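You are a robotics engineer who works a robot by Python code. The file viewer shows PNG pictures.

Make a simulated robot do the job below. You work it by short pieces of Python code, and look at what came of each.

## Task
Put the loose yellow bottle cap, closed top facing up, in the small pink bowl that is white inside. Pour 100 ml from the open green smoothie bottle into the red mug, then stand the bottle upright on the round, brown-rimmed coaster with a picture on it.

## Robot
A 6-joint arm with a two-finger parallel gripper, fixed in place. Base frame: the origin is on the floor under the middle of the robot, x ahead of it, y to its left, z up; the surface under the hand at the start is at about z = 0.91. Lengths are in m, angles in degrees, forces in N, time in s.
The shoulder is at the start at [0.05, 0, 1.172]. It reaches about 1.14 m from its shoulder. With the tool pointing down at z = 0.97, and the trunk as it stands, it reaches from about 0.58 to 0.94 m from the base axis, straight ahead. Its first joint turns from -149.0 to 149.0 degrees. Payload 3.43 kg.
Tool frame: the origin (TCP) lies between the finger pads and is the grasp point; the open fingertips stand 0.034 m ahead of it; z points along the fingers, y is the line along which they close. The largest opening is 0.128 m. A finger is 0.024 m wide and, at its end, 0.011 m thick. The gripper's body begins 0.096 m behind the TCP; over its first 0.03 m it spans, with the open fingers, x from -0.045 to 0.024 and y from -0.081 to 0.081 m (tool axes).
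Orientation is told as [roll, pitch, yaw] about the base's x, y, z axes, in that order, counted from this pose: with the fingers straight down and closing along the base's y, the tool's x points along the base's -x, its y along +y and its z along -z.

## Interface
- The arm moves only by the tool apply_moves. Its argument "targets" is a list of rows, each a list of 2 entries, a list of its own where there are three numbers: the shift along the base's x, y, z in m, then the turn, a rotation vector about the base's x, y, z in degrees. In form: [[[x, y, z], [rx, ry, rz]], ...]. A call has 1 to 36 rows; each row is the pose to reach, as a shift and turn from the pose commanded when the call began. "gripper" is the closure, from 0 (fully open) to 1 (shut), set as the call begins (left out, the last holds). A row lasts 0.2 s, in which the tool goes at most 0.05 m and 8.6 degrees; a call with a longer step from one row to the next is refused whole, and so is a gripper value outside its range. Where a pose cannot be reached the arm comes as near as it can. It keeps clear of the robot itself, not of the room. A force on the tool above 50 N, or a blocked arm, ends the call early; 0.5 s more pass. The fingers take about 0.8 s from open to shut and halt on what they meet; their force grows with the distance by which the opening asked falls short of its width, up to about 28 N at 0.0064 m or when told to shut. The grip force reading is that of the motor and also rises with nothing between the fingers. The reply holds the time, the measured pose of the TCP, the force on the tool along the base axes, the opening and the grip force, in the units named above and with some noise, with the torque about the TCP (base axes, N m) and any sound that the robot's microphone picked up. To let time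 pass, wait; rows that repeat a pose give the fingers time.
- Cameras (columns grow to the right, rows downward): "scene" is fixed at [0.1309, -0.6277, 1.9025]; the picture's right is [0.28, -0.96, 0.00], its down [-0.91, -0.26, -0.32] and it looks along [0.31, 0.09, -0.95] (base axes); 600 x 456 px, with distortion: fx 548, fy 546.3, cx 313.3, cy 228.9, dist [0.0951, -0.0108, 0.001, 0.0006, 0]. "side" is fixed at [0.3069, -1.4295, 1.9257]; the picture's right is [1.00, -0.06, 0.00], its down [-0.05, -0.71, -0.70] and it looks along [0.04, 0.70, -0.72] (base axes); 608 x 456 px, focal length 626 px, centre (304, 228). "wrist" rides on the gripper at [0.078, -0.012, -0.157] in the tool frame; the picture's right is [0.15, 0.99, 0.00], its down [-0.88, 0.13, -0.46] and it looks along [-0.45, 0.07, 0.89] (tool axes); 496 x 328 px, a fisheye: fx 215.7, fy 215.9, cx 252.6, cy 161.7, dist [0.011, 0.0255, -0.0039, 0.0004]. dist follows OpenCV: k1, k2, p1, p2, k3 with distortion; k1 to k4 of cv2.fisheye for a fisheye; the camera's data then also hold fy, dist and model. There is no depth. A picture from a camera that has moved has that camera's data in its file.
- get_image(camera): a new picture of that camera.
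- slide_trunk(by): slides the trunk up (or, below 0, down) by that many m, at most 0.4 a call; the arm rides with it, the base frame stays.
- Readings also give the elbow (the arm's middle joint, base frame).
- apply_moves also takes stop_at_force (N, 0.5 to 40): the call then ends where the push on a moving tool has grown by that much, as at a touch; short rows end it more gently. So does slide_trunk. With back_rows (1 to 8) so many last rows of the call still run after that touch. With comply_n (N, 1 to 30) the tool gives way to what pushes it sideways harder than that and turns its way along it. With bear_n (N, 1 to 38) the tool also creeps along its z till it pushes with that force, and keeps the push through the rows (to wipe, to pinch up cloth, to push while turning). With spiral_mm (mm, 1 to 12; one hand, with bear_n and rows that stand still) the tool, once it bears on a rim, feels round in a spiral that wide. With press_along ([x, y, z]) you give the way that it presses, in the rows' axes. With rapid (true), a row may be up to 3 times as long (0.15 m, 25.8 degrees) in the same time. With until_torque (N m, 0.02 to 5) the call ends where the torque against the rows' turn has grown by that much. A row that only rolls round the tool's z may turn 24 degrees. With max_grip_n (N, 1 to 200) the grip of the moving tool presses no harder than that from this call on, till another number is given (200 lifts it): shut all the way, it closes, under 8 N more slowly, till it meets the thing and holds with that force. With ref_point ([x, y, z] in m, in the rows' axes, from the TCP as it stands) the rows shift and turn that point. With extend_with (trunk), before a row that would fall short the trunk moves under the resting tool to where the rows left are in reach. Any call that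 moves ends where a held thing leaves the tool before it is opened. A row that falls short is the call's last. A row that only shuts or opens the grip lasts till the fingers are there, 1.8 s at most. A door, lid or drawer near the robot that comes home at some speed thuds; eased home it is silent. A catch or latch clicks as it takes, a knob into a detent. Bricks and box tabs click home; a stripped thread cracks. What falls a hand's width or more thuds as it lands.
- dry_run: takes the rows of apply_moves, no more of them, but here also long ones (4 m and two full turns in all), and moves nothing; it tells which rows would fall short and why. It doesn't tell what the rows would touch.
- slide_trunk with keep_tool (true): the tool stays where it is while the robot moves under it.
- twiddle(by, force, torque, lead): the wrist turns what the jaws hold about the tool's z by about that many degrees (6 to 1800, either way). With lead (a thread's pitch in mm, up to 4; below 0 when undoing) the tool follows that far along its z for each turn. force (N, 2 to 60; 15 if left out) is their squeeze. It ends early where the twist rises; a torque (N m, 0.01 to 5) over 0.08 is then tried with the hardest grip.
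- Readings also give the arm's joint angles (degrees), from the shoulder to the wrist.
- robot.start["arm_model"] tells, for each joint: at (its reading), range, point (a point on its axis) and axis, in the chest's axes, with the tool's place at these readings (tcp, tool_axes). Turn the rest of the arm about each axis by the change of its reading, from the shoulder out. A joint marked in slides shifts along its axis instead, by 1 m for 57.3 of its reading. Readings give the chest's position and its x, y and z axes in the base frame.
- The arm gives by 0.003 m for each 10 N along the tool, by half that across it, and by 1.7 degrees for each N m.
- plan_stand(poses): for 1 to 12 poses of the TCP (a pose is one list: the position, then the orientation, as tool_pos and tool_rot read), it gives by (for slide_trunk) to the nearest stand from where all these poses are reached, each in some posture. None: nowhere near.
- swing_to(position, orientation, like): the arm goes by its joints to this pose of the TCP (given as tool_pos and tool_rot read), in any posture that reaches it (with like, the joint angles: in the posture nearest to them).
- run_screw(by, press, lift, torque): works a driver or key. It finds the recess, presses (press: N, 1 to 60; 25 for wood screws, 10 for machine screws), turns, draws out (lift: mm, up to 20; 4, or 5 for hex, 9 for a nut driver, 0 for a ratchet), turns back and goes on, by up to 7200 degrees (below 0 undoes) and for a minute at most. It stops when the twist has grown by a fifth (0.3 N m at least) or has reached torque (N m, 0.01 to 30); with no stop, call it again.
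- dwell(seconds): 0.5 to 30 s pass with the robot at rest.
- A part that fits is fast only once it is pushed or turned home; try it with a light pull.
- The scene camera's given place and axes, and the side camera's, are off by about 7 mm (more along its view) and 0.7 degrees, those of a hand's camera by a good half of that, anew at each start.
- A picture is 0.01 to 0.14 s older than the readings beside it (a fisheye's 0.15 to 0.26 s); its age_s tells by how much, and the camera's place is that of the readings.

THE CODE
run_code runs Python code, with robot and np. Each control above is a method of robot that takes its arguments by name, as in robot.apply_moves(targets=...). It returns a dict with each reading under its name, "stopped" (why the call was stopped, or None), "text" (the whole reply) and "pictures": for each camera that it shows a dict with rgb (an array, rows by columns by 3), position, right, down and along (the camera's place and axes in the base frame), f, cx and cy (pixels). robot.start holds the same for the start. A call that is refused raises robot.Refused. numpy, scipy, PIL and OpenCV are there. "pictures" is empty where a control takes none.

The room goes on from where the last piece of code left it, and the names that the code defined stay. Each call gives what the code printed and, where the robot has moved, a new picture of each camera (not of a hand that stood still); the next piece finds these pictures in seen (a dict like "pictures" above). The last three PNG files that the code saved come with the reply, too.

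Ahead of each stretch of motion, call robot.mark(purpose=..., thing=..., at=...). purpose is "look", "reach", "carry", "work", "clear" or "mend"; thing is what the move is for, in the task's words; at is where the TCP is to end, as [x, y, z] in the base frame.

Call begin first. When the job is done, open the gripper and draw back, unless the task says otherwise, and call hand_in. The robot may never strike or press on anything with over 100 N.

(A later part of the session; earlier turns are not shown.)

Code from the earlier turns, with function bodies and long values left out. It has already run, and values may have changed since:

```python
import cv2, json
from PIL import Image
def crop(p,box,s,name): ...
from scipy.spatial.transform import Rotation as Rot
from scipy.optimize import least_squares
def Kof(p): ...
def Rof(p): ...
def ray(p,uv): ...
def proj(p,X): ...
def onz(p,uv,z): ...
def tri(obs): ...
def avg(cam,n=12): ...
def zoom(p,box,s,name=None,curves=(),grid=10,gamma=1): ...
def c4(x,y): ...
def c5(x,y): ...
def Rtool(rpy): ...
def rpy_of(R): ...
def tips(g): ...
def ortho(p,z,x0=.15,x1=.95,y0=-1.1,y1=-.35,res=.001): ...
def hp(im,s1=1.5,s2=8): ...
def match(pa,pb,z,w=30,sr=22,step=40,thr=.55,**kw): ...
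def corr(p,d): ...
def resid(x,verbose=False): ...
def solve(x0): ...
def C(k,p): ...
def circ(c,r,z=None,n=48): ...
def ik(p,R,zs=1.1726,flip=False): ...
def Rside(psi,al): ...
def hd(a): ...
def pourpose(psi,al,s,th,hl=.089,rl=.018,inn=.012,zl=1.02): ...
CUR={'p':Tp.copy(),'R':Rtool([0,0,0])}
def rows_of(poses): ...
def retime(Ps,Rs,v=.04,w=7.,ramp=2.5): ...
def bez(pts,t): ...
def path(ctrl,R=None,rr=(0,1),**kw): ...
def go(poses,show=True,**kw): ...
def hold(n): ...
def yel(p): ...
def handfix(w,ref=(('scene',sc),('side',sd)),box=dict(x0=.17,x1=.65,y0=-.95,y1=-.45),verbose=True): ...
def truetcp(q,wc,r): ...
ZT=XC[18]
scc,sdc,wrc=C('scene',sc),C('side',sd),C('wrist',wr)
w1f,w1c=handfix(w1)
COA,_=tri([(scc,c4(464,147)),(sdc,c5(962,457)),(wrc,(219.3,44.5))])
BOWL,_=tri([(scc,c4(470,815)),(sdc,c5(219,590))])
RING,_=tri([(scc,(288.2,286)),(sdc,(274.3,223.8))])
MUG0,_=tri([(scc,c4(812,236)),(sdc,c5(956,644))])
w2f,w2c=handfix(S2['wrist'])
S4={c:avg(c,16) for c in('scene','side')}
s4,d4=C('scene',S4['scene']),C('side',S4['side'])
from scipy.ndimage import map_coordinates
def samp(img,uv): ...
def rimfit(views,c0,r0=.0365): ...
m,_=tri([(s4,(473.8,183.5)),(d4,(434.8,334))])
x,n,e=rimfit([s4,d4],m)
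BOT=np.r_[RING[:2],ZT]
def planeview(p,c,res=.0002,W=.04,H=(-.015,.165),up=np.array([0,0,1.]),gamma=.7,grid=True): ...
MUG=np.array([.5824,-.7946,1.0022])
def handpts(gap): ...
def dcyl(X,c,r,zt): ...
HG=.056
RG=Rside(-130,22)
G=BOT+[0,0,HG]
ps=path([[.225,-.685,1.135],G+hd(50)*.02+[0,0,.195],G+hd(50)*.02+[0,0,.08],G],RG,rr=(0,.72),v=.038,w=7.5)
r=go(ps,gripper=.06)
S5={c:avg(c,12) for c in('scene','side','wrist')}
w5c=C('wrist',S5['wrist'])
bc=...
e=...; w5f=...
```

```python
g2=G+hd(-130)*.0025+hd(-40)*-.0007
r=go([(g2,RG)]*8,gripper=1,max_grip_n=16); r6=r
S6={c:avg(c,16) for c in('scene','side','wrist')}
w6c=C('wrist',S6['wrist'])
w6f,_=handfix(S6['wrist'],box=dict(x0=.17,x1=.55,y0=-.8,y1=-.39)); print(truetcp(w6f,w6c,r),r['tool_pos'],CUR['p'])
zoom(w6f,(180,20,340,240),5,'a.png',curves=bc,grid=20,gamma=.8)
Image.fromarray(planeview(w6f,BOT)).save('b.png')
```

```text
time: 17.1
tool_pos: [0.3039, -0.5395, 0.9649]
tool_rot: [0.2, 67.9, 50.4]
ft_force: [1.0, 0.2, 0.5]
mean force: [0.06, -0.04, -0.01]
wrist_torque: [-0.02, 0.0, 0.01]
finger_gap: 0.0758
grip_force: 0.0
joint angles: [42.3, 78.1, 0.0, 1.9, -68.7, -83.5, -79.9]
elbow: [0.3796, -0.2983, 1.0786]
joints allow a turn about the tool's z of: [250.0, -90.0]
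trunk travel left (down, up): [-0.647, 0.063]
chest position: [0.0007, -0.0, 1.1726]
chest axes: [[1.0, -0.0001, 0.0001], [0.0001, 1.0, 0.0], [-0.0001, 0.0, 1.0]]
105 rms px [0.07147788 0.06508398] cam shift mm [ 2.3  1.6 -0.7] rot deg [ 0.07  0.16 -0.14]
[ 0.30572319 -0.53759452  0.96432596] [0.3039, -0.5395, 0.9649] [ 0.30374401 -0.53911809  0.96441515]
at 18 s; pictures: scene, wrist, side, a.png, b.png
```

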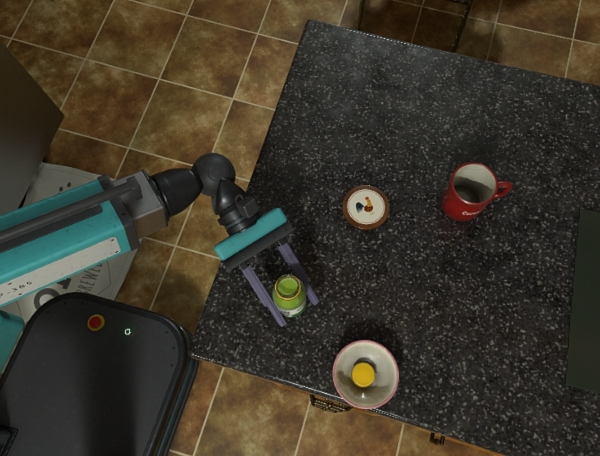

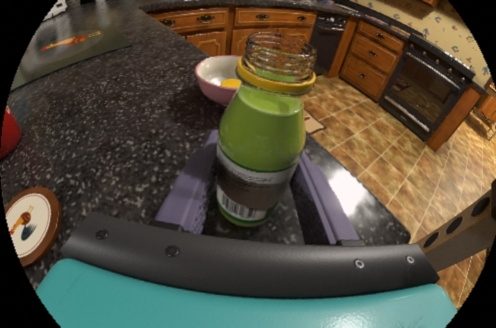

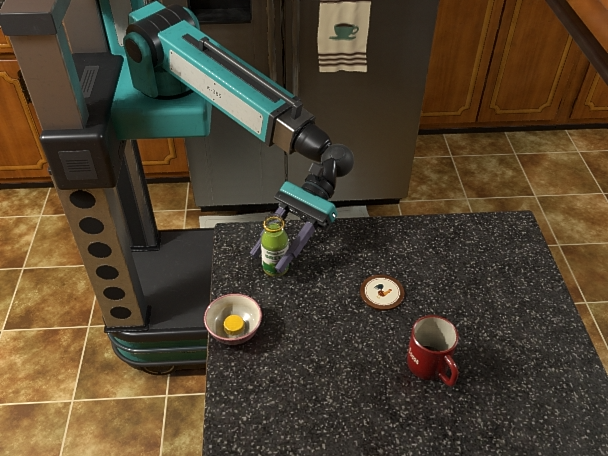

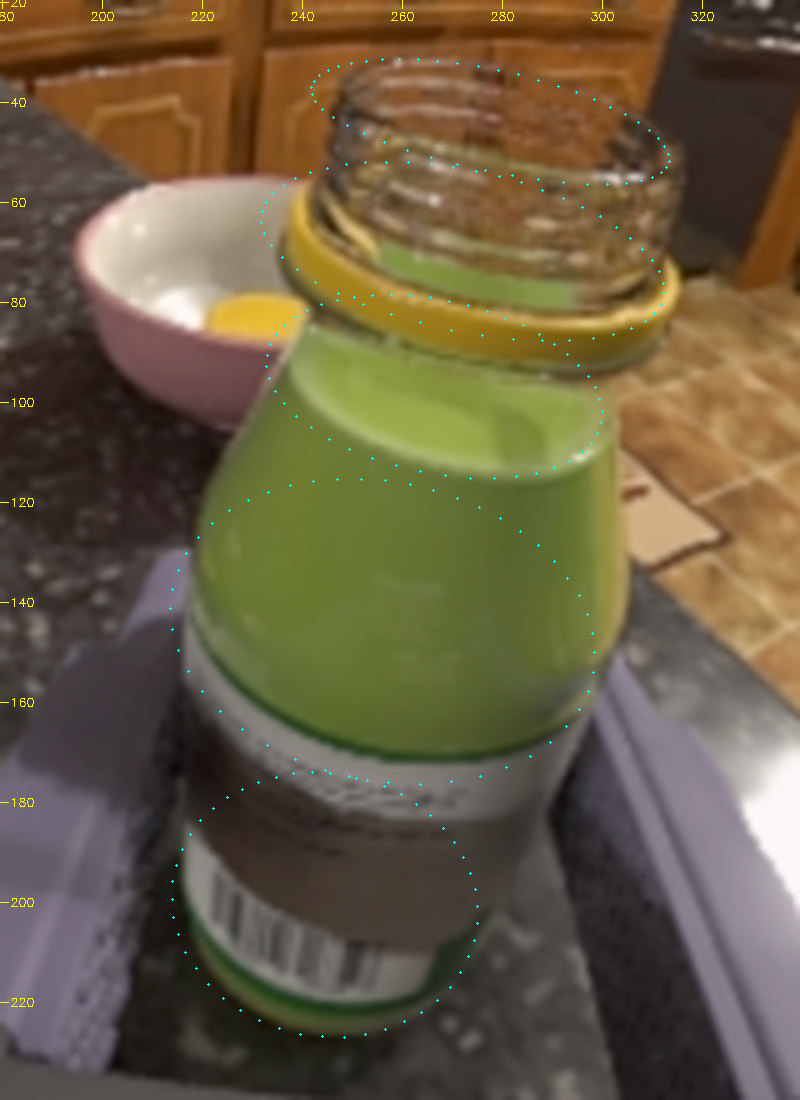

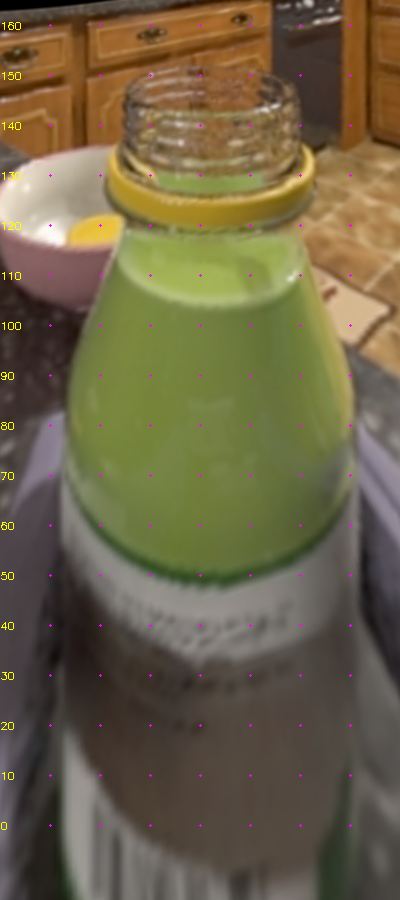

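```python
PH=np.array([0,.002,.006,.02,.08,.085,.09,.095,.1,.105,.11,.116,.122,.127,.147]);PR=np.array([.023,.026,.0283,.0285,.0285,.0283,.0276,.0264,.0248,.0228,.0208,.0188,.0174,.017,.017])
def mkcells(wall=.0006,bot=.002,neck=.0155,H=.147,d=.0005):
    h=np.arange(bot+d/2,H,d); rr=np.interp(h,PH,PR)-wall; rr=np.where(h>.127,neck,rr); return h,rr,d
def vol_below(cells,th,c):
    # volume with h*cos(th)-u*sin(th)<c ; u toward the pour side
    h,rr,d=cells; t=np.radians(max(th,1e-3)); u0=np.clip((h*np.cos(t)-c)/np.sin(t)/rr,-1,1)
    return 1e6*d*np.sum(rr**2*(np.arccos(u0)-u0*np.sqrt(1-u0**2)))
def vmax(cells,th,head=0): t=np.radians(th); return vol_below(cells,th,.147*np.cos(t)-cells[1][-1]*np.sin(t)+head)
cells=mkcells(); V0=vol_below(cells,0,.116); print('V0',V0)
for th in(50,55,58,60,62,64,66,68,70,72,74,75,76,77,78,79,80,82): print(th,[round(V0-vmax(cells,th,hh),1) for hh in(0,.001,.002,.004)])
def sil(p,c,up=np.array([0,0,1.])):
    v=c-p['position']; v=v-up*(v@up); D=np.linalg.norm(v); v/=D; e=np.cross(v,up); hc=(p['position']-c)@up; out=[]
    for h in np.arange(.004,.147,.003):
        r=np.interp(h,PH,PR); dr=(np.interp(h+.001,PH,PR)-np.interp(h-.001,PH,PR))/.002
        cs=(r+dr*(hc-h))/D
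        if abs(cs)<1:
            for s in(-1,1): out.append(c+up*h+r*(-v*cs+s*e*np.sqrt(1-cs*cs)))
    return np.array(out)
zoom(w2f,(375,145,496,290),7,'a.png',curves=[sil(w2f,BOT),circ(BOT,.0183,ZT+.116)],grid=20,gamma=.7)
zoom(w5f,(195,20,335,235),5,'b.png',curves=[sil(w5f,BOT),circ(BOT,.0183,ZT+.116),circ(BOT,.0155,ZT+.147)],grid=20,gamma=.7)
```

```text
V0 256.72234250783157
50 [np.float64(-9.7), np.float64(-11.2), np.float64(-12.7), np.float64(-15.3)]
55 [np.float64(-4.1), np.float64(-6.2), np.float64(-8.2), np.float64(-11.8)]
58 [np.float64(1.0), np.float64(-1.5), np.float64(-3.9), np.float64(-8.4)]
60 [np.float64(5.1), np.float64(2.4), np.float64(-0.3), np.float64(-5.3)]
62 [np.float64(10.0), np.float64(6.9), np.float64(4.0), np.float64(-1.6)]
64 [np.float64(15.7), np.float64(12.4), np.float64(9.1), np.float64(2.9)]
66 [np.float64(22.6), np.float64(18.9), np.float64(15.2), np.float64(8.3)]
68 [np.float64(30.8), np.float64(26.6), np.float64(22.6), np.float64(14.8)]
70 [np.float64(40.8), np.float64(36.1), np.float64(31.5), np.float64(22.7)]
72 [np.float64(53.0), np.float64(47.7), np.float64(42.5), np.float64(32.6)]
74 [np.float64(68.3), np.float64(62.3), np.float64(56.4), np.float64(45.0)]
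75 [np.float64(77.0), np.float64(70.7), np.float64(64.5), np.float64(52.4)]
76 [np.float64(86.1), np.float64(79.7), np.float64(73.3), np.float64(60.6)]
77 [np.float64(95.4), np.float64(88.9), np.float64(82.4), np.float64(69.4)]
78 [np.float64(105.0), np.float64(98.4), np.float64(91.8), np.float64(78.5)]
79 [np.float64(114.7), np.float64(108.1), np.float64(101.4), np.float64(88.0)]
80 [np.float64(124.5), np.float64(117.8), np.float64(111.1), np.float64(97.6)]
82 [np.float64(144.1), np.float64(137.5), np.float64(130.8), np.float64(117.2)]
at 18 s; pictures: a.png, b.png
```

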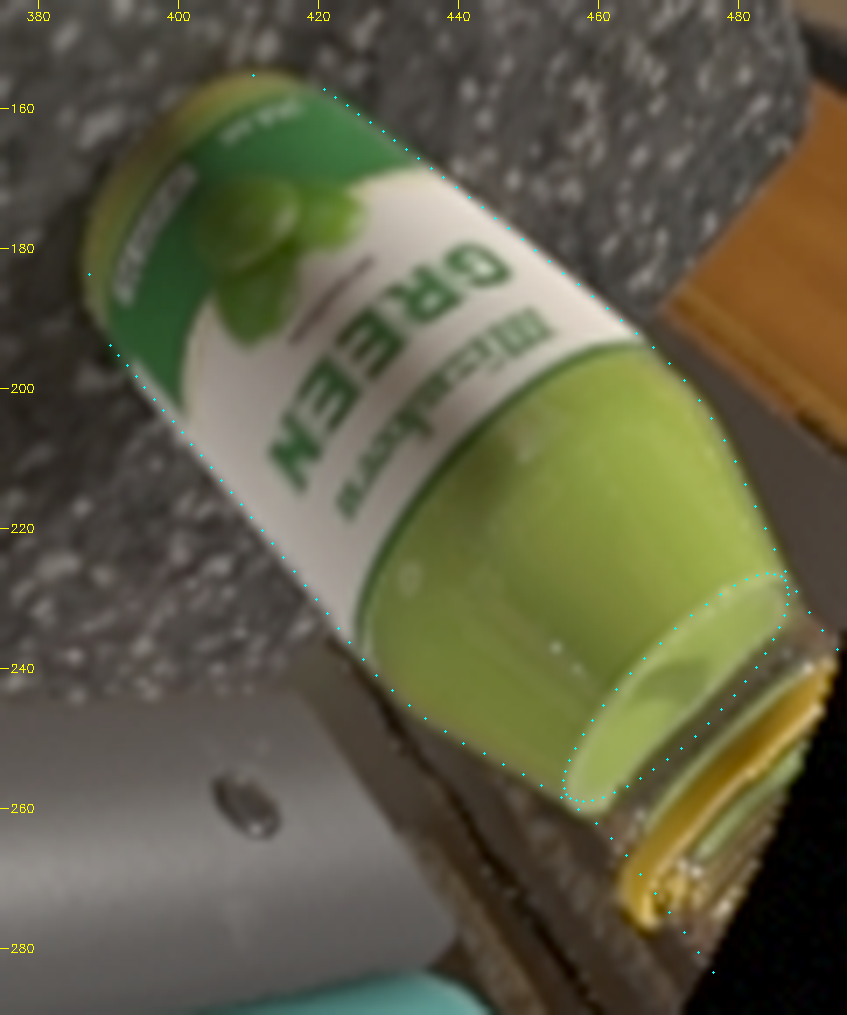

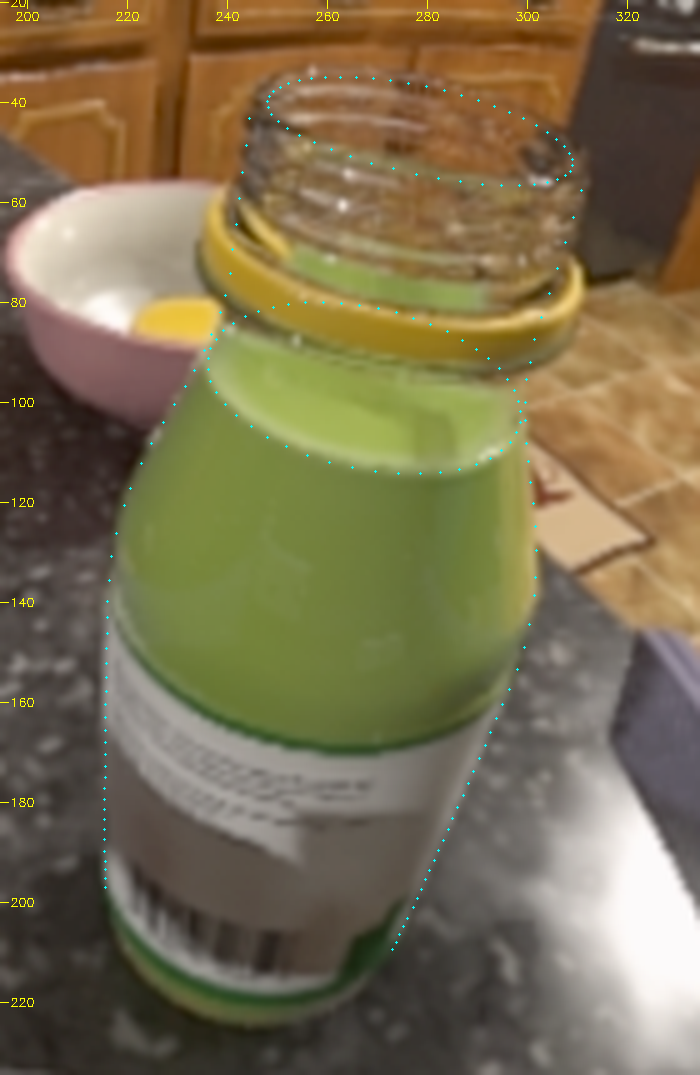

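```python
AL=22;PSI=-112;HL=.147-HG
def botpts():
    P=[]
    for h in np.r_[np.arange(0,.147,.003),.147]:
        r=.0212 if .128<h<.137 else np.interp(h,PH,PR)+(.001 if h>.137 else 0)
        P.append(circ([0,0,h-HG],r,n=36))
    return np.vstack(P)@RG
BP=botpts()
def pp(th,zl,inn=.013): return pourpose(PSI,AL,1,th,hl=HL,rl=.017,inn=inn,zl=MUG[2]+zl)
ths=np.arange(35,91,5.); zls=[]
for th in ths:
    for zl in np.arange(.005,.09,.0005):
        p,R=pp(th,zl)
        if dcyl(BP@R.T+p,MUG,.0425,MUG[2])>.009: break
    zls.append(zl); X=handpts(.057)@R.T+p
    print(th,round(zl,4),np.round(p,3),ik(p,R),'hand-mug',round(dcyl(X,MUG,.0425,MUG[2]),3),'hand-table',round(X[:,2].min()-ZT,3),'bottle-table',round((BP@R.T+p)[:,2].min()-ZT,3))
zfit=np.poly1d(np.polyfit(ths,zls,3))
OFF=np.array([-.002,-.002,0.])
def PP(th): p,R=pp(th,zfit(th)); return p+OFF,R
pe,Re=PP(40)
ps=path([CUR['p']+[0,0,.09],pe+hd(PSI+90)*-.07+[0,.02,.02],pe],Re,rr=(.25,1),v=.026,w=5,ramp=3.5)
for p,R in ps:
    B=BP@R.T+p; print(np.round(p,3),ik(p,R),round(np.degrees(np.arccos(min(1,(R@RG.T)[2,2]))),1),round(dcyl(B,MUG,.0425,MUG[2]),3),round(B[:,2].min()-ZT,3))
print(robot.dry_run(targets=rows_of(ps+[PP(t) for t in(50,60,70,78,84)]))['text'])
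r=go(hold(1))
```

```text
35.0 0.078 [ 0.509 -0.765  1.015] [  44.    84.3   17.7  -72.8  -79.8 -124.4] hand-mug -0.006 hand-table 0.05 bottle-table 0.048
40.0 0.067 [ 0.504 -0.763  1.01 ] [  44.    83.7   17.8  -74.   -81.1 -128.2] hand-mug -0.003 hand-table 0.039 bottle-table 0.044
45.0 0.0585 [ 0.5   -0.761  1.008] [  44.    83.2   17.9  -75.3  -82.4 -132.1] hand-mug 0.003 hand-table 0.033 bottle-table 0.044
50.0 0.05 [ 0.496 -0.76   1.007] [  43.9   82.7   18.   -76.7  -83.7 -136.1] hand-mug 0.009 hand-table 0.027 bottle-table 0.044
55.0 0.0425 [ 0.492 -0.758  1.006] [  43.9   82.2   18.2  -78.1  -84.9 -140.1] hand-mug 0.015 hand-table 0.022 bottle-table 0.046
60.0 0.0355 [ 0.489 -0.757  1.007] [  43.9   81.8   18.3  -79.7  -86.  -144.3] hand-mug 0.02 hand-table 0.02 bottle-table 0.049
65.0 0.03 [ 0.487 -0.756  1.009] [  43.8   81.5   18.4  -81.2  -87.  -148.5] hand-mug 0.025 hand-table 0.019 bottle-table 0.054
70.0 0.025 [ 0.486 -0.756  1.012] [  43.8   81.2   18.5  -82.9  -87.9 -152.7] hand-mug 0.029 hand-table 0.02 bottle-table 0.06
75.0 0.021 [ 0.485 -0.755  1.016] [  43.8   81.    18.6  -84.6  -88.7 -157.1] hand-mug 0.033 hand-table 0.023 bottle-table 0.067
80.0 0.017 [ 0.485 -0.755  1.02 ] [  43.7   80.7   18.7  -86.3  -89.4 -161.5] hand-mug 0.036 hand-table 0.026 bottle-table 0.075
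85.0 0.015 [ 0.485 -0.755  1.026] [  43.7   80.6   18.8  -88.1  -89.9 -166. ] hand-mug 0.039 hand-table 0.032 bottle-table 0.085
90.0 0.0135 [ 0.486 -0.756  1.033] [  43.6   80.5   18.9  -89.9  -90.4 -170.5] hand-mug 0.042 hand-table 0.039 bottle-table 0.096
[ 0.304 -0.539  0.968] [ 42.3  78.3   1.9 -68.8 -83.5 -79.9] 0.0 0.307 0.004
[ 0.305 -0.541  0.978] [ 42.3  79.4   1.9 -68.7 -83.9 -81. ] 0.0 0.305 0.014
[ 0.31  -0.547  0.994] [ 42.5  81.1   2.2 -68.6 -84.4 -82.6] 0.0 0.297 0.029
[ 0.321 -0.563  1.009] [ 42.8  82.9   3.1 -68.4 -84.7 -84.4] 0.0 0.278 0.045
[ 0.335 -0.58   1.018] [ 43.1  83.8   4.3 -68.8 -84.7 -88.6] 3.0 0.256 0.053
[ 0.35  -0.599  1.024] [ 43.4  84.4   5.6 -69.4 -84.6 -93.4] 6.9 0.233 0.057
[ 0.365 -0.618  1.028] [ 43.6  84.7   6.9 -70.  -84.3 -97.6] 10.5 0.209 0.06
[ 0.381 -0.638  1.029] [  43.8   84.8    8.3  -70.5  -84.  -101.4] 13.9 0.185 0.061
[ 0.397 -0.657  1.029] [  44.    84.9    9.6  -71.   -83.6 -105. ] 17.2 0.16 0.061
[ 0.413 -0.675  1.029] [  44.2   84.8   11.   -71.4  -83.2 -108.5] 20.4 0.136 0.06
[ 0.429 -0.694  1.027] [  44.3   84.7   12.3  -71.9  -82.8 -111.9] 23.7 0.111 0.058
[ 0.445 -0.712  1.025] [  44.4   84.6   13.7  -72.4  -82.4 -115.3] 27.1 0.087 0.056
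[ 0.462 -0.73   1.021] [  44.4   84.4   15.   -72.9  -81.9 -118.9] 30.6 0.062 0.053
[ 0.48  -0.747  1.017] [  44.4   84.1   16.3  -73.4  -81.5 -122.8] 34.5 0.039 0.05
[ 0.493 -0.758  1.014] [  44.3   83.9   17.2  -73.8  -81.2 -125.8] 37.5 0.022 0.047
[ 0.5   -0.763  1.012] [  44.2   83.8   17.7  -74.   -81.  -127.6] 39.4 0.013 0.045
[ 0.502 -0.765  1.011] [  44.2   83.7   17.8  -74.1  -80.9 -128.2] 40.0 0.01 0.045
every row is in reach
time: 18.5
tool_pos: [0.3039, -0.5391, 0.9653]
tool_rot: [0.2, 67.8, 50.2]
ft_force: [0.6, -1.0, 1.5]
mean force: [-0.03, -0.1, 0.42]
wrist_torque: [0.0, 0.03, -0.01]
finger_gap: 0.0543
grip_force: 14.4
joint angles: [42.3, 78.1, 0.0, 1.9, -68.7, -83.4, -79.9]
elbow: [0.3796, -0.2983, 1.0786]
joints allow a turn about the tool's z of: [250.0, -90.0]
trunk travel left (down, up): [-0.647, 0.063]
chest position: [0.0006, -0.0, 1.1726]
chest axes: [[1.0, 0.0, 0.0001], [0.0, 1.0, 0.0], [-0.0001, 0.0, 1.0]]
at 19 s; pictures: scene, wrist, side
```

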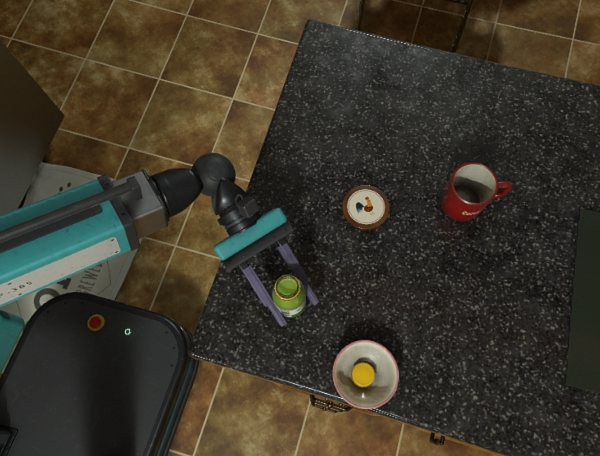

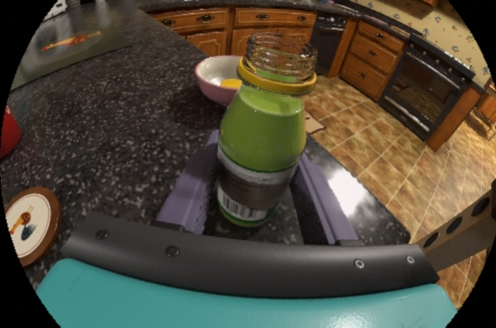

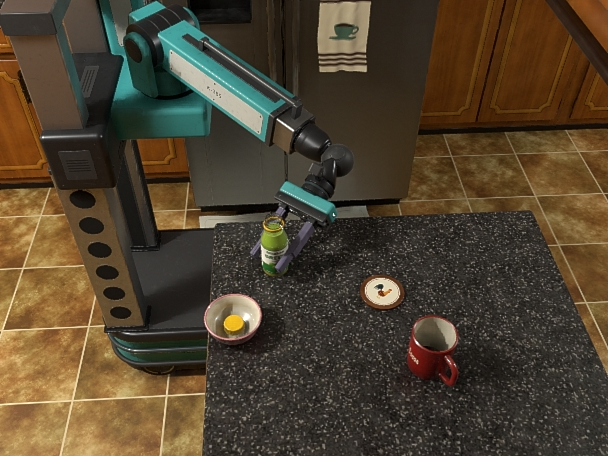

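```python
def PP(th):
    t=max(th,64); p,_=pp(t,zfit(t)+.002); return p+OFF,pp(th,0)[1]
for th in(40,50,55,60,65,70,75,80):
    p,R=PP(th); X=handpts(.057)@R.T+p-OFF; B=BP@R.T+p-OFF
    print(th,np.round(p,3),'hand-mug',round(dcyl(X,MUG,.0425,MUG[2]),3),'hand-table',round(X[:,2].min()-ZT,3),'bottle-mug',round(dcyl(B,MUG,.0425,MUG[2]),3))
pe,Re=PP(40)
ps=path([CUR['p']+[0,0,.09],pe+hd(PSI+90)*-.07+[0,.02,.02],pe],Re,rr=(.25,1),v=.026,w=5,ramp=3.5)
print(min(dcyl(handpts(.057)@R.T+p-OFF,MUG,.0425,MUG[2]) for p,R in ps),min((handpts(.057)@R.T+p)[:,2].min()-ZT for p,R in ps))
S7={'wrist':avg('wrist',16)}; r7=r
robot.mark(purpose='carry',thing='green smoothie bottle',at=pe.tolist())
r=go(ps)
if not r['stopped']:
    robot.mark(purpose='look',thing='green smoothie bottle',at=pe.tolist())
    r=robot.dwell(seconds=2); print(r['text'])
r8=r; S8={c:avg(c,16) for c in('scene','side','wrist')}
```

```text
40 [ 0.486 -0.758  1.011] hand-mug 0.014 hand-table 0.04 bottle-mug 0.023
50 [ 0.486 -0.758  1.011] hand-mug 0.017 hand-table 0.03 bottle-mug 0.018
55 [ 0.486 -0.758  1.011] hand-mug 0.019 hand-table 0.027 bottle-mug 0.016
60 [ 0.486 -0.758  1.011] hand-mug 0.022 hand-table 0.023 bottle-mug 0.013
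65 [ 0.485 -0.758  1.011] hand-mug 0.025 hand-table 0.021 bottle-mug 0.011
70 [ 0.484 -0.758  1.014] hand-mug 0.029 hand-table 0.022 bottle-mug 0.011
75 [ 0.483 -0.757  1.018] hand-mug 0.033 hand-table 0.025 bottle-mug 0.011
80 [ 0.483 -0.757  1.023] hand-mug 0.036 hand-table 0.029 bottle-mug 0.011
0.014069983978458683 0.0357831472171426
time: 22.2
tool_pos: [0.4869, -0.7588, 1.01]
tool_rot: [65.9, 45.0, 125.8]
ft_force: [-0.5, -0.9, -3.2]
wrist_torque: [0.01, 0.0, -0.04]
finger_gap: 0.0543
grip_force: 13.9
joint angles: [44.6, 83.7, 0.0, 16.9, -74.0, -80.5, -128.5]
elbow: [0.5566, -0.4973, 1.0926]
joints allow a turn about the tool's z of: [300.0, -40.0]
trunk travel left (down, up): [-0.647, 0.063]
chest position: [0.001, -0.0004, 1.1726]
chest axes: [[1.0, 0.0, -0.0002], [0.0, 1.0, 0.0004], [0.0002, -0.0004, 1.0]]
time: 24.2
tool_pos: [0.4871, -0.759, 1.0105]
tool_rot: [66.0, 45.3, 125.8]
ft_force: [-0.1, -0.2, -4.3]
mean force: [0.02, -0.29, -4.47]
wrist_torque: [0.02, 0.0, -0.01]
finger_gap: 0.0543
grip_force: 13.7
joint angles: [44.6, 83.7, 0.0, 16.9, -74.0, -80.4, -128.4]
elbow: [0.5566, -0.4973, 1.0926]
trunk travel left (down, up): [-0.647, 0.063]
chest position: [0.0009, -0.0004, 1.1726]
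chest axes: [[1.0, 0.0, -0.0001], [0.0, 1.0, 0.0003], [0.0001, -0.0003, 1.0]]
at 24 s; pictures: scene, wrist, side
```

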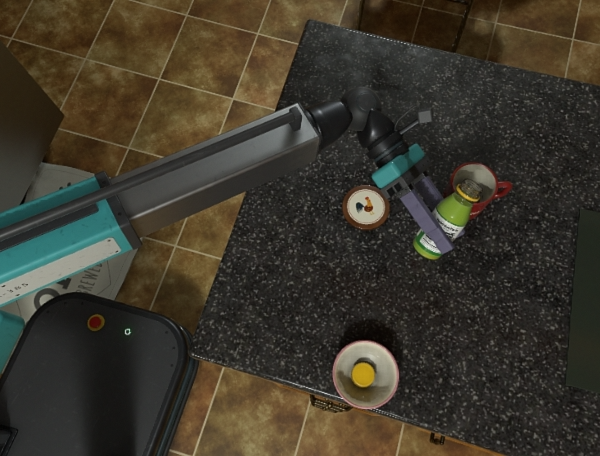

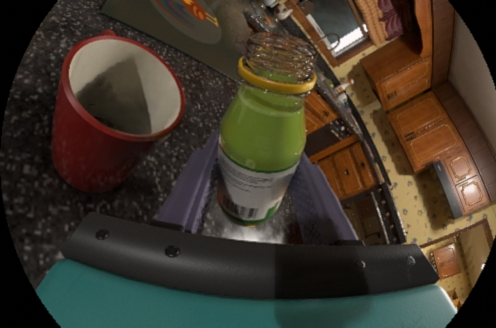

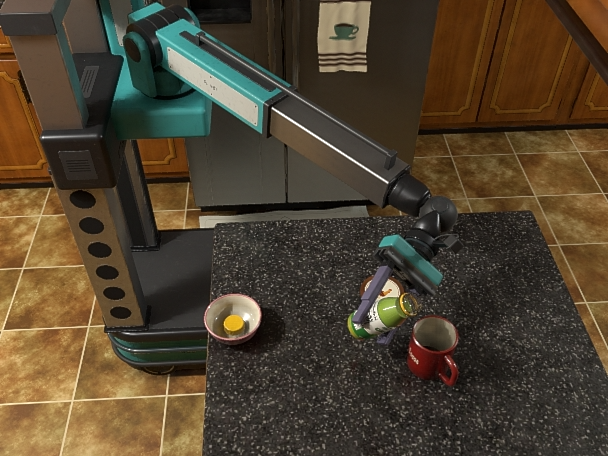

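```python
w8c=C('wrist',S8['wrist'])
w8f,_=handfix(S8['wrist'],ref=(('scene',S4['scene']),('side',S4['side'])),box=dict(x0=.35,x1=.8,y0=-1.0,y1=-.55)); T8=truetcp(w8f,w8c,r8); print(T8,r8['tool_pos'],CUR['p']-OFF)
R8=Rof(w8f).T@Rof(w8c)@Rtool(r8['tool_rot']); print('rot err',np.degrees(Rot.from_matrix(R8@CUR['R'].T).as_rotvec()),np.degrees(Rot.from_matrix(Rtool(r8['tool_rot'])@CUR['R'].T).as_rotvec()))
# bottle pose in the wrist camera's frame, from the grasp
e6=np.cross((BOT-w6f['position'])*[1,1,0],[0,0,1]);e6/=np.linalg.norm(e6)
b0=Rof(w6f)@(BOT+e6*.0013-w6f['position']); u=np.array([0,0,1.])+e6*.007; u0=Rof(w6f)@(u/np.linalg.norm(u))
def botpose(w): return w['position']+Rof(w).T@b0,Rof(w).T@u0
def bcirc(c,up,h,r,n=40):
    a=np.cross(up,[0,1,0]);a/=np.linalg.norm(a);b=np.cross(up,a);t=np.linspace(0,6.283,n,endpoint=False)[:,None]
    return c+up*h+r*(a*np.cos(t)+b*np.sin(t))
from scipy.optimize import brentq
def levelcurve(c,up,V):
    th=np.degrees(np.arccos(up[2])); cc=brentq(lambda q:vol_below(cells,th,q)-V,-.05,.2); t=np.radians(th)
    d=-np.array([0,0,1.])+up*up[2]; d/=np.linalg.norm(d); e=np.cross(up,d); out=[]
    for h,rr in zip(cells[0][::3],cells[1][::3]):
        uu=(h*np.cos(t)-cc)/np.sin(t)
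        if abs(uu)<rr:
            for s in(-1,1): out.append(c+up*h+d*uu+s*e*np.sqrt(rr*rr-uu*uu))
    return np.array(out)
c8,u8=botpose(w8f); print('tilt',np.degrees(np.arccos(u8[2])),'azimuth',np.degrees(np.arctan2(u8[1],u8[0])),'mouth',c8+u8*.147,'lateral off mug',(c8+u8*.147-MUG)@hd(PSI))
cu=[bcirc(c8,u8,.133,.021),bcirc(c8,u8,.147,.017),circ(MUG,.0375),circ(MUG,.042)]
zoom(w8f,(40,15,340,235),4,'a.png',curves=cu+[sil(w8f,c8,u8),levelcurve(c8,u8,V0),circ(MUG,.04,ZT+.004)],grid=20,gamma=.7)
Image.fromarray(np.hstack([zoom(C('scene',S8['scene']),(405,155,520,265),6,curves=cu,gamma=.7),zoom(C('side',S8['side']),(340,278,465,388),6,curves=cu,gamma=.7)])).save('b.png')
Image.fromarray(np.hstack([zoom(S7['wrist'],(205,20,330,190),5,gamma=.7),zoom(S8['wrist'],(205,20,330,190),5,gamma=.7)])).save('c.png')
```

```text
36 rms px [0.19494813 0.09296774] cam shift mm [ 3.7  0.7 -0.8] rot deg [ 0.24  0.31 -0.19]
[ 0.49010155 -0.75760575  1.01006474] [0.4871, -0.759, 1.0105] [ 0.48760234 -0.75629926  1.01056477]
rot err [ 0.17644639  0.31419657 -0.28063272] [-0.05916971  0.00748016 -0.08954666]
tilt 39.701840709656324 azimuth -22.401090335295233 mouth [ 0.54092353 -0.77910878  1.08087455] lateral off mug 0.0011741452958706753
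at 24 s; pictures: a.png, b.png, c.png
```

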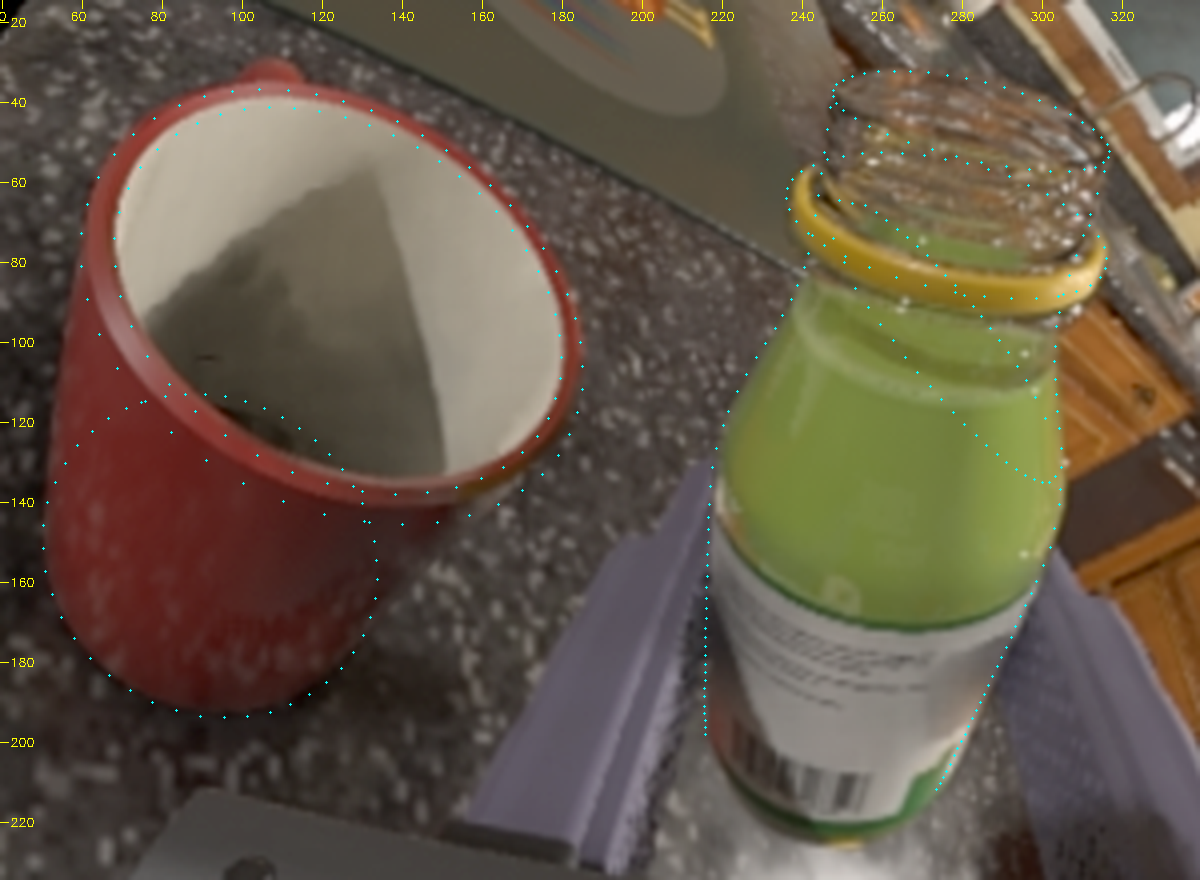

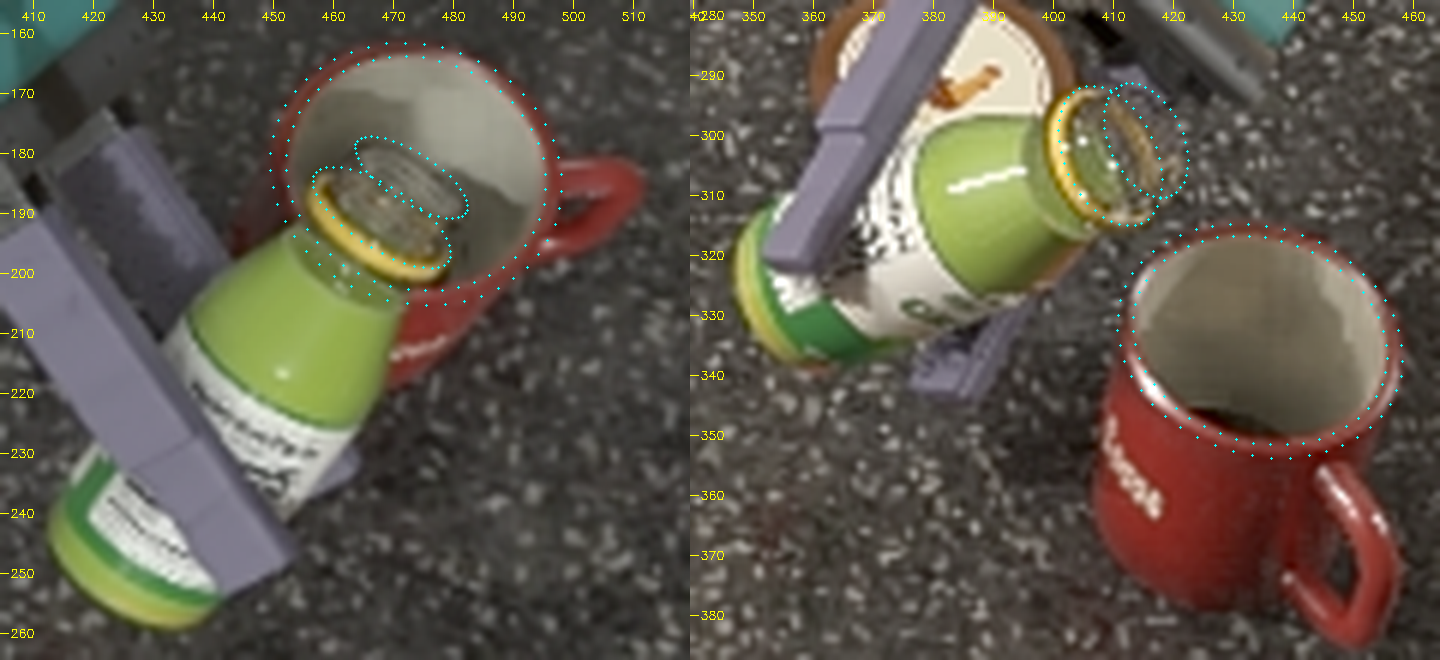

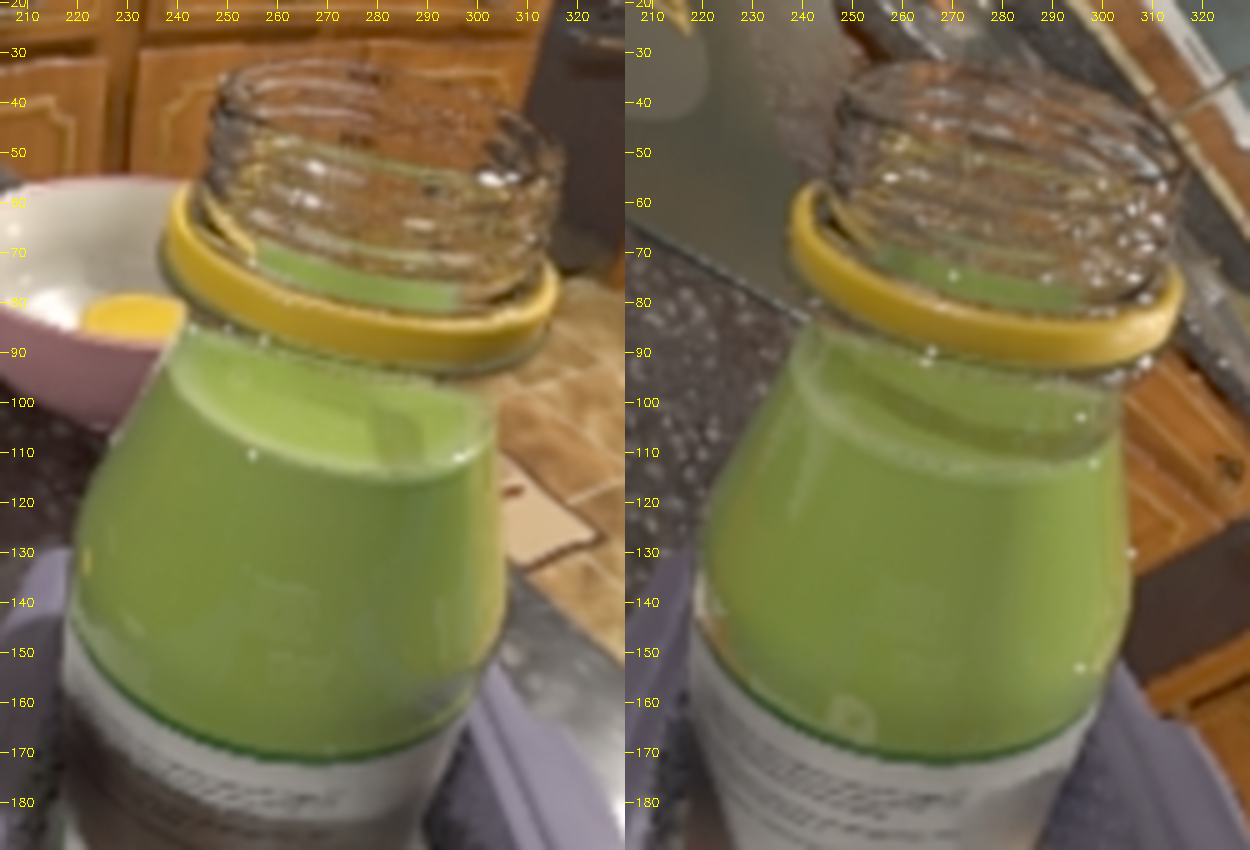

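```python
OFF=np.array([-.0025,-.001,0.])
robot.mark(purpose='work',thing='green smoothie bottle',at=PP(78)[0].tolist())
r=go([PP(t) for t in(42,45.5,49,52,54.5,56.5,58.5,60,61.3,62.3,63)]+[PP(63)]*4)
r9=r; S9={c:avg(c,8) for c in('scene','side','wrist')}
def views(S,levels=(.116,)):
    w=C('wrist',S['wrist']); c,u=botpose(w)
    zoom(w,(110,0,340,235),4,'a.png',grid=20,gamma=.7,curves=[bcirc(c,u,h,np.interp(h,PH,PR)-.0005) for h in levels])
    Image.fromarray(np.hstack([zoom(C('scene',S['scene']),(405,155,520,265),6,gamma=.7),zoom(C('side',S['side']),(340,278,465,388),6,gamma=.7)])).save('b.png')
views(S9)
```

```text
time: 27.2
tool_pos: [0.4852, -0.7576, 1.0105]
tool_rot: [79.1, 25.2, 133.6]
ft_force: [-0.5, 0.4, -4.4]
mean force: [0.1, 0.12, -4.69]
wrist_torque: [-0.01, 0.01, 0.04]
finger_gap: 0.0543
grip_force: 14.1
joint angles: [44.0, 81.9, 0.0, 18.2, -80.6, -86.4, -146.9]
elbow: [0.5772, -0.508, 1.0686]
joints allow a turn about the tool's z of: [320.0, -20.0]
trunk travel left (down, up): [-0.647, 0.063]
chest position: [0.0009, -0.0004, 1.1726]
chest axes: [[1.0, 0.0, -0.0001], [0.0, 1.0, 0.0003], [0.0001, -0.0003, 1.0]]
at 28 s; pictures: scene, wrist, side, a.png, b.png
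```

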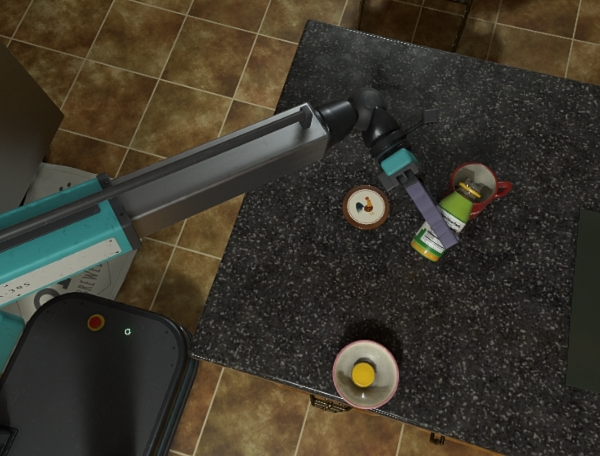

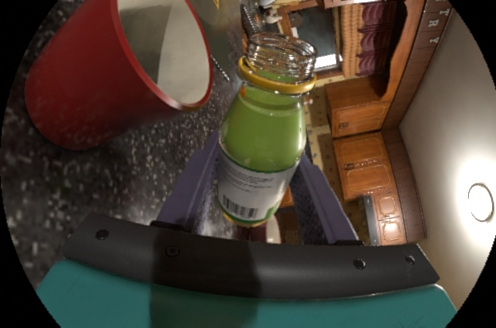

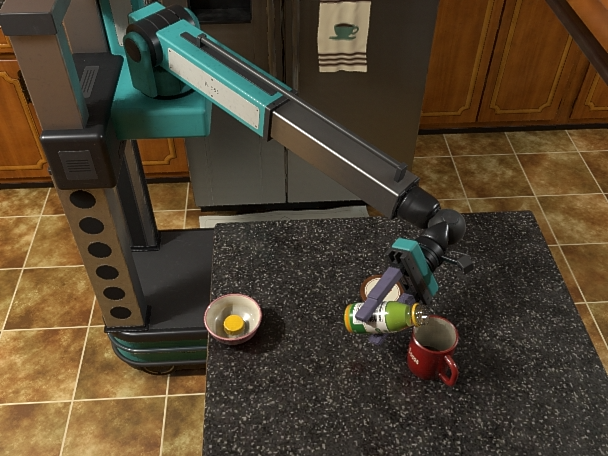

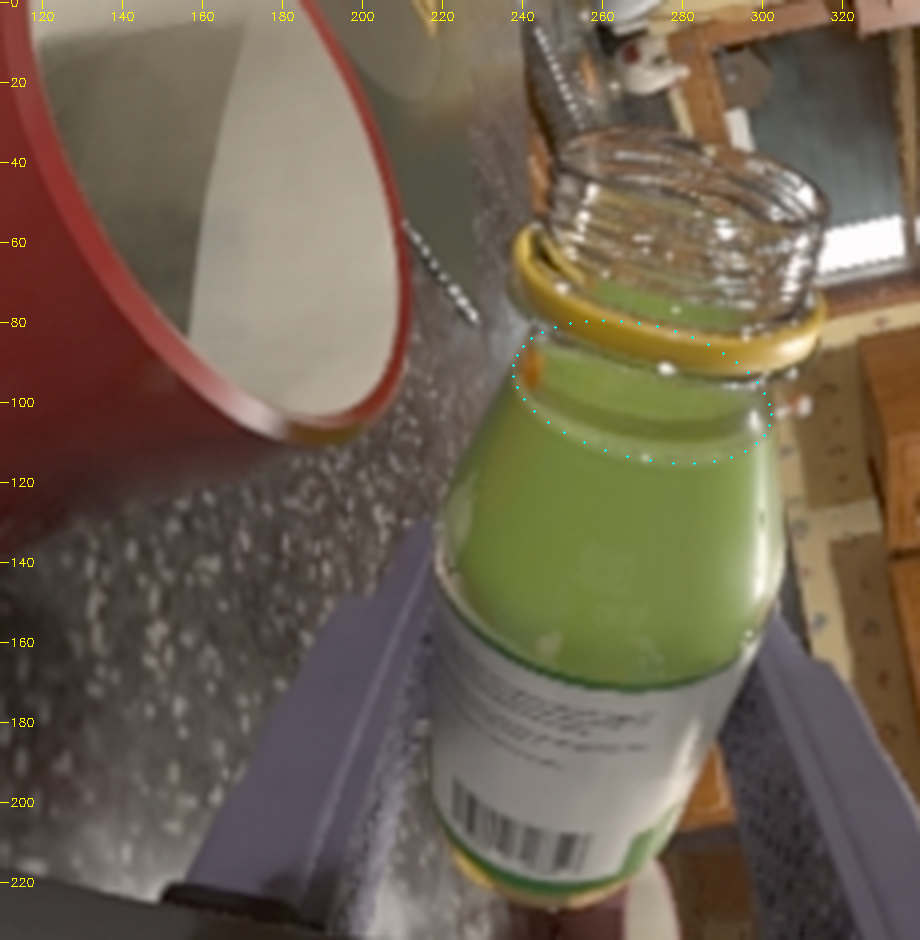

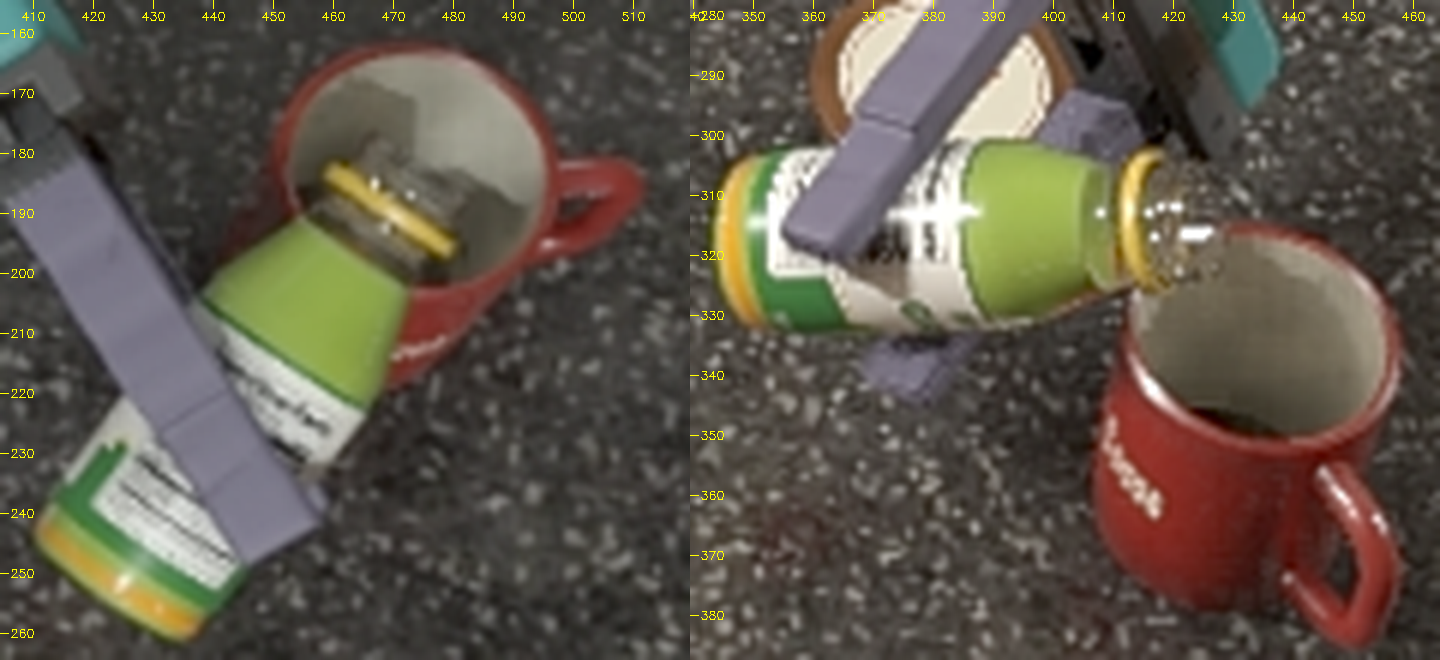

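```python
robot.mark(purpose='look',thing='green smoothie bottle',at=CUR['p'].tolist())
W=[]
for i in range(2):
    r=go(hold(10),show=False); print(r['time'],r['mean force'],r['ft_force'],r['wrist_torque'],[l for l in r['text'].split('\n') if 'sound' in l]); W.append(r['mean force'])
S10={c:avg(c,8) for c in('scene','side','wrist')}; views(S10)
```

```text
29.6 [0.08, 0.01, -4.63] [0.1, 0.5, -4.7] [-0.05, 0.01, 0.03] []
31.7 [0.14, -0.17, -4.34] [0.0, 0.6, -5.1] [0.02, 0.02, -0.01] []
at 32 s; pictures: scene, wrist, side, a.png, b.png
```

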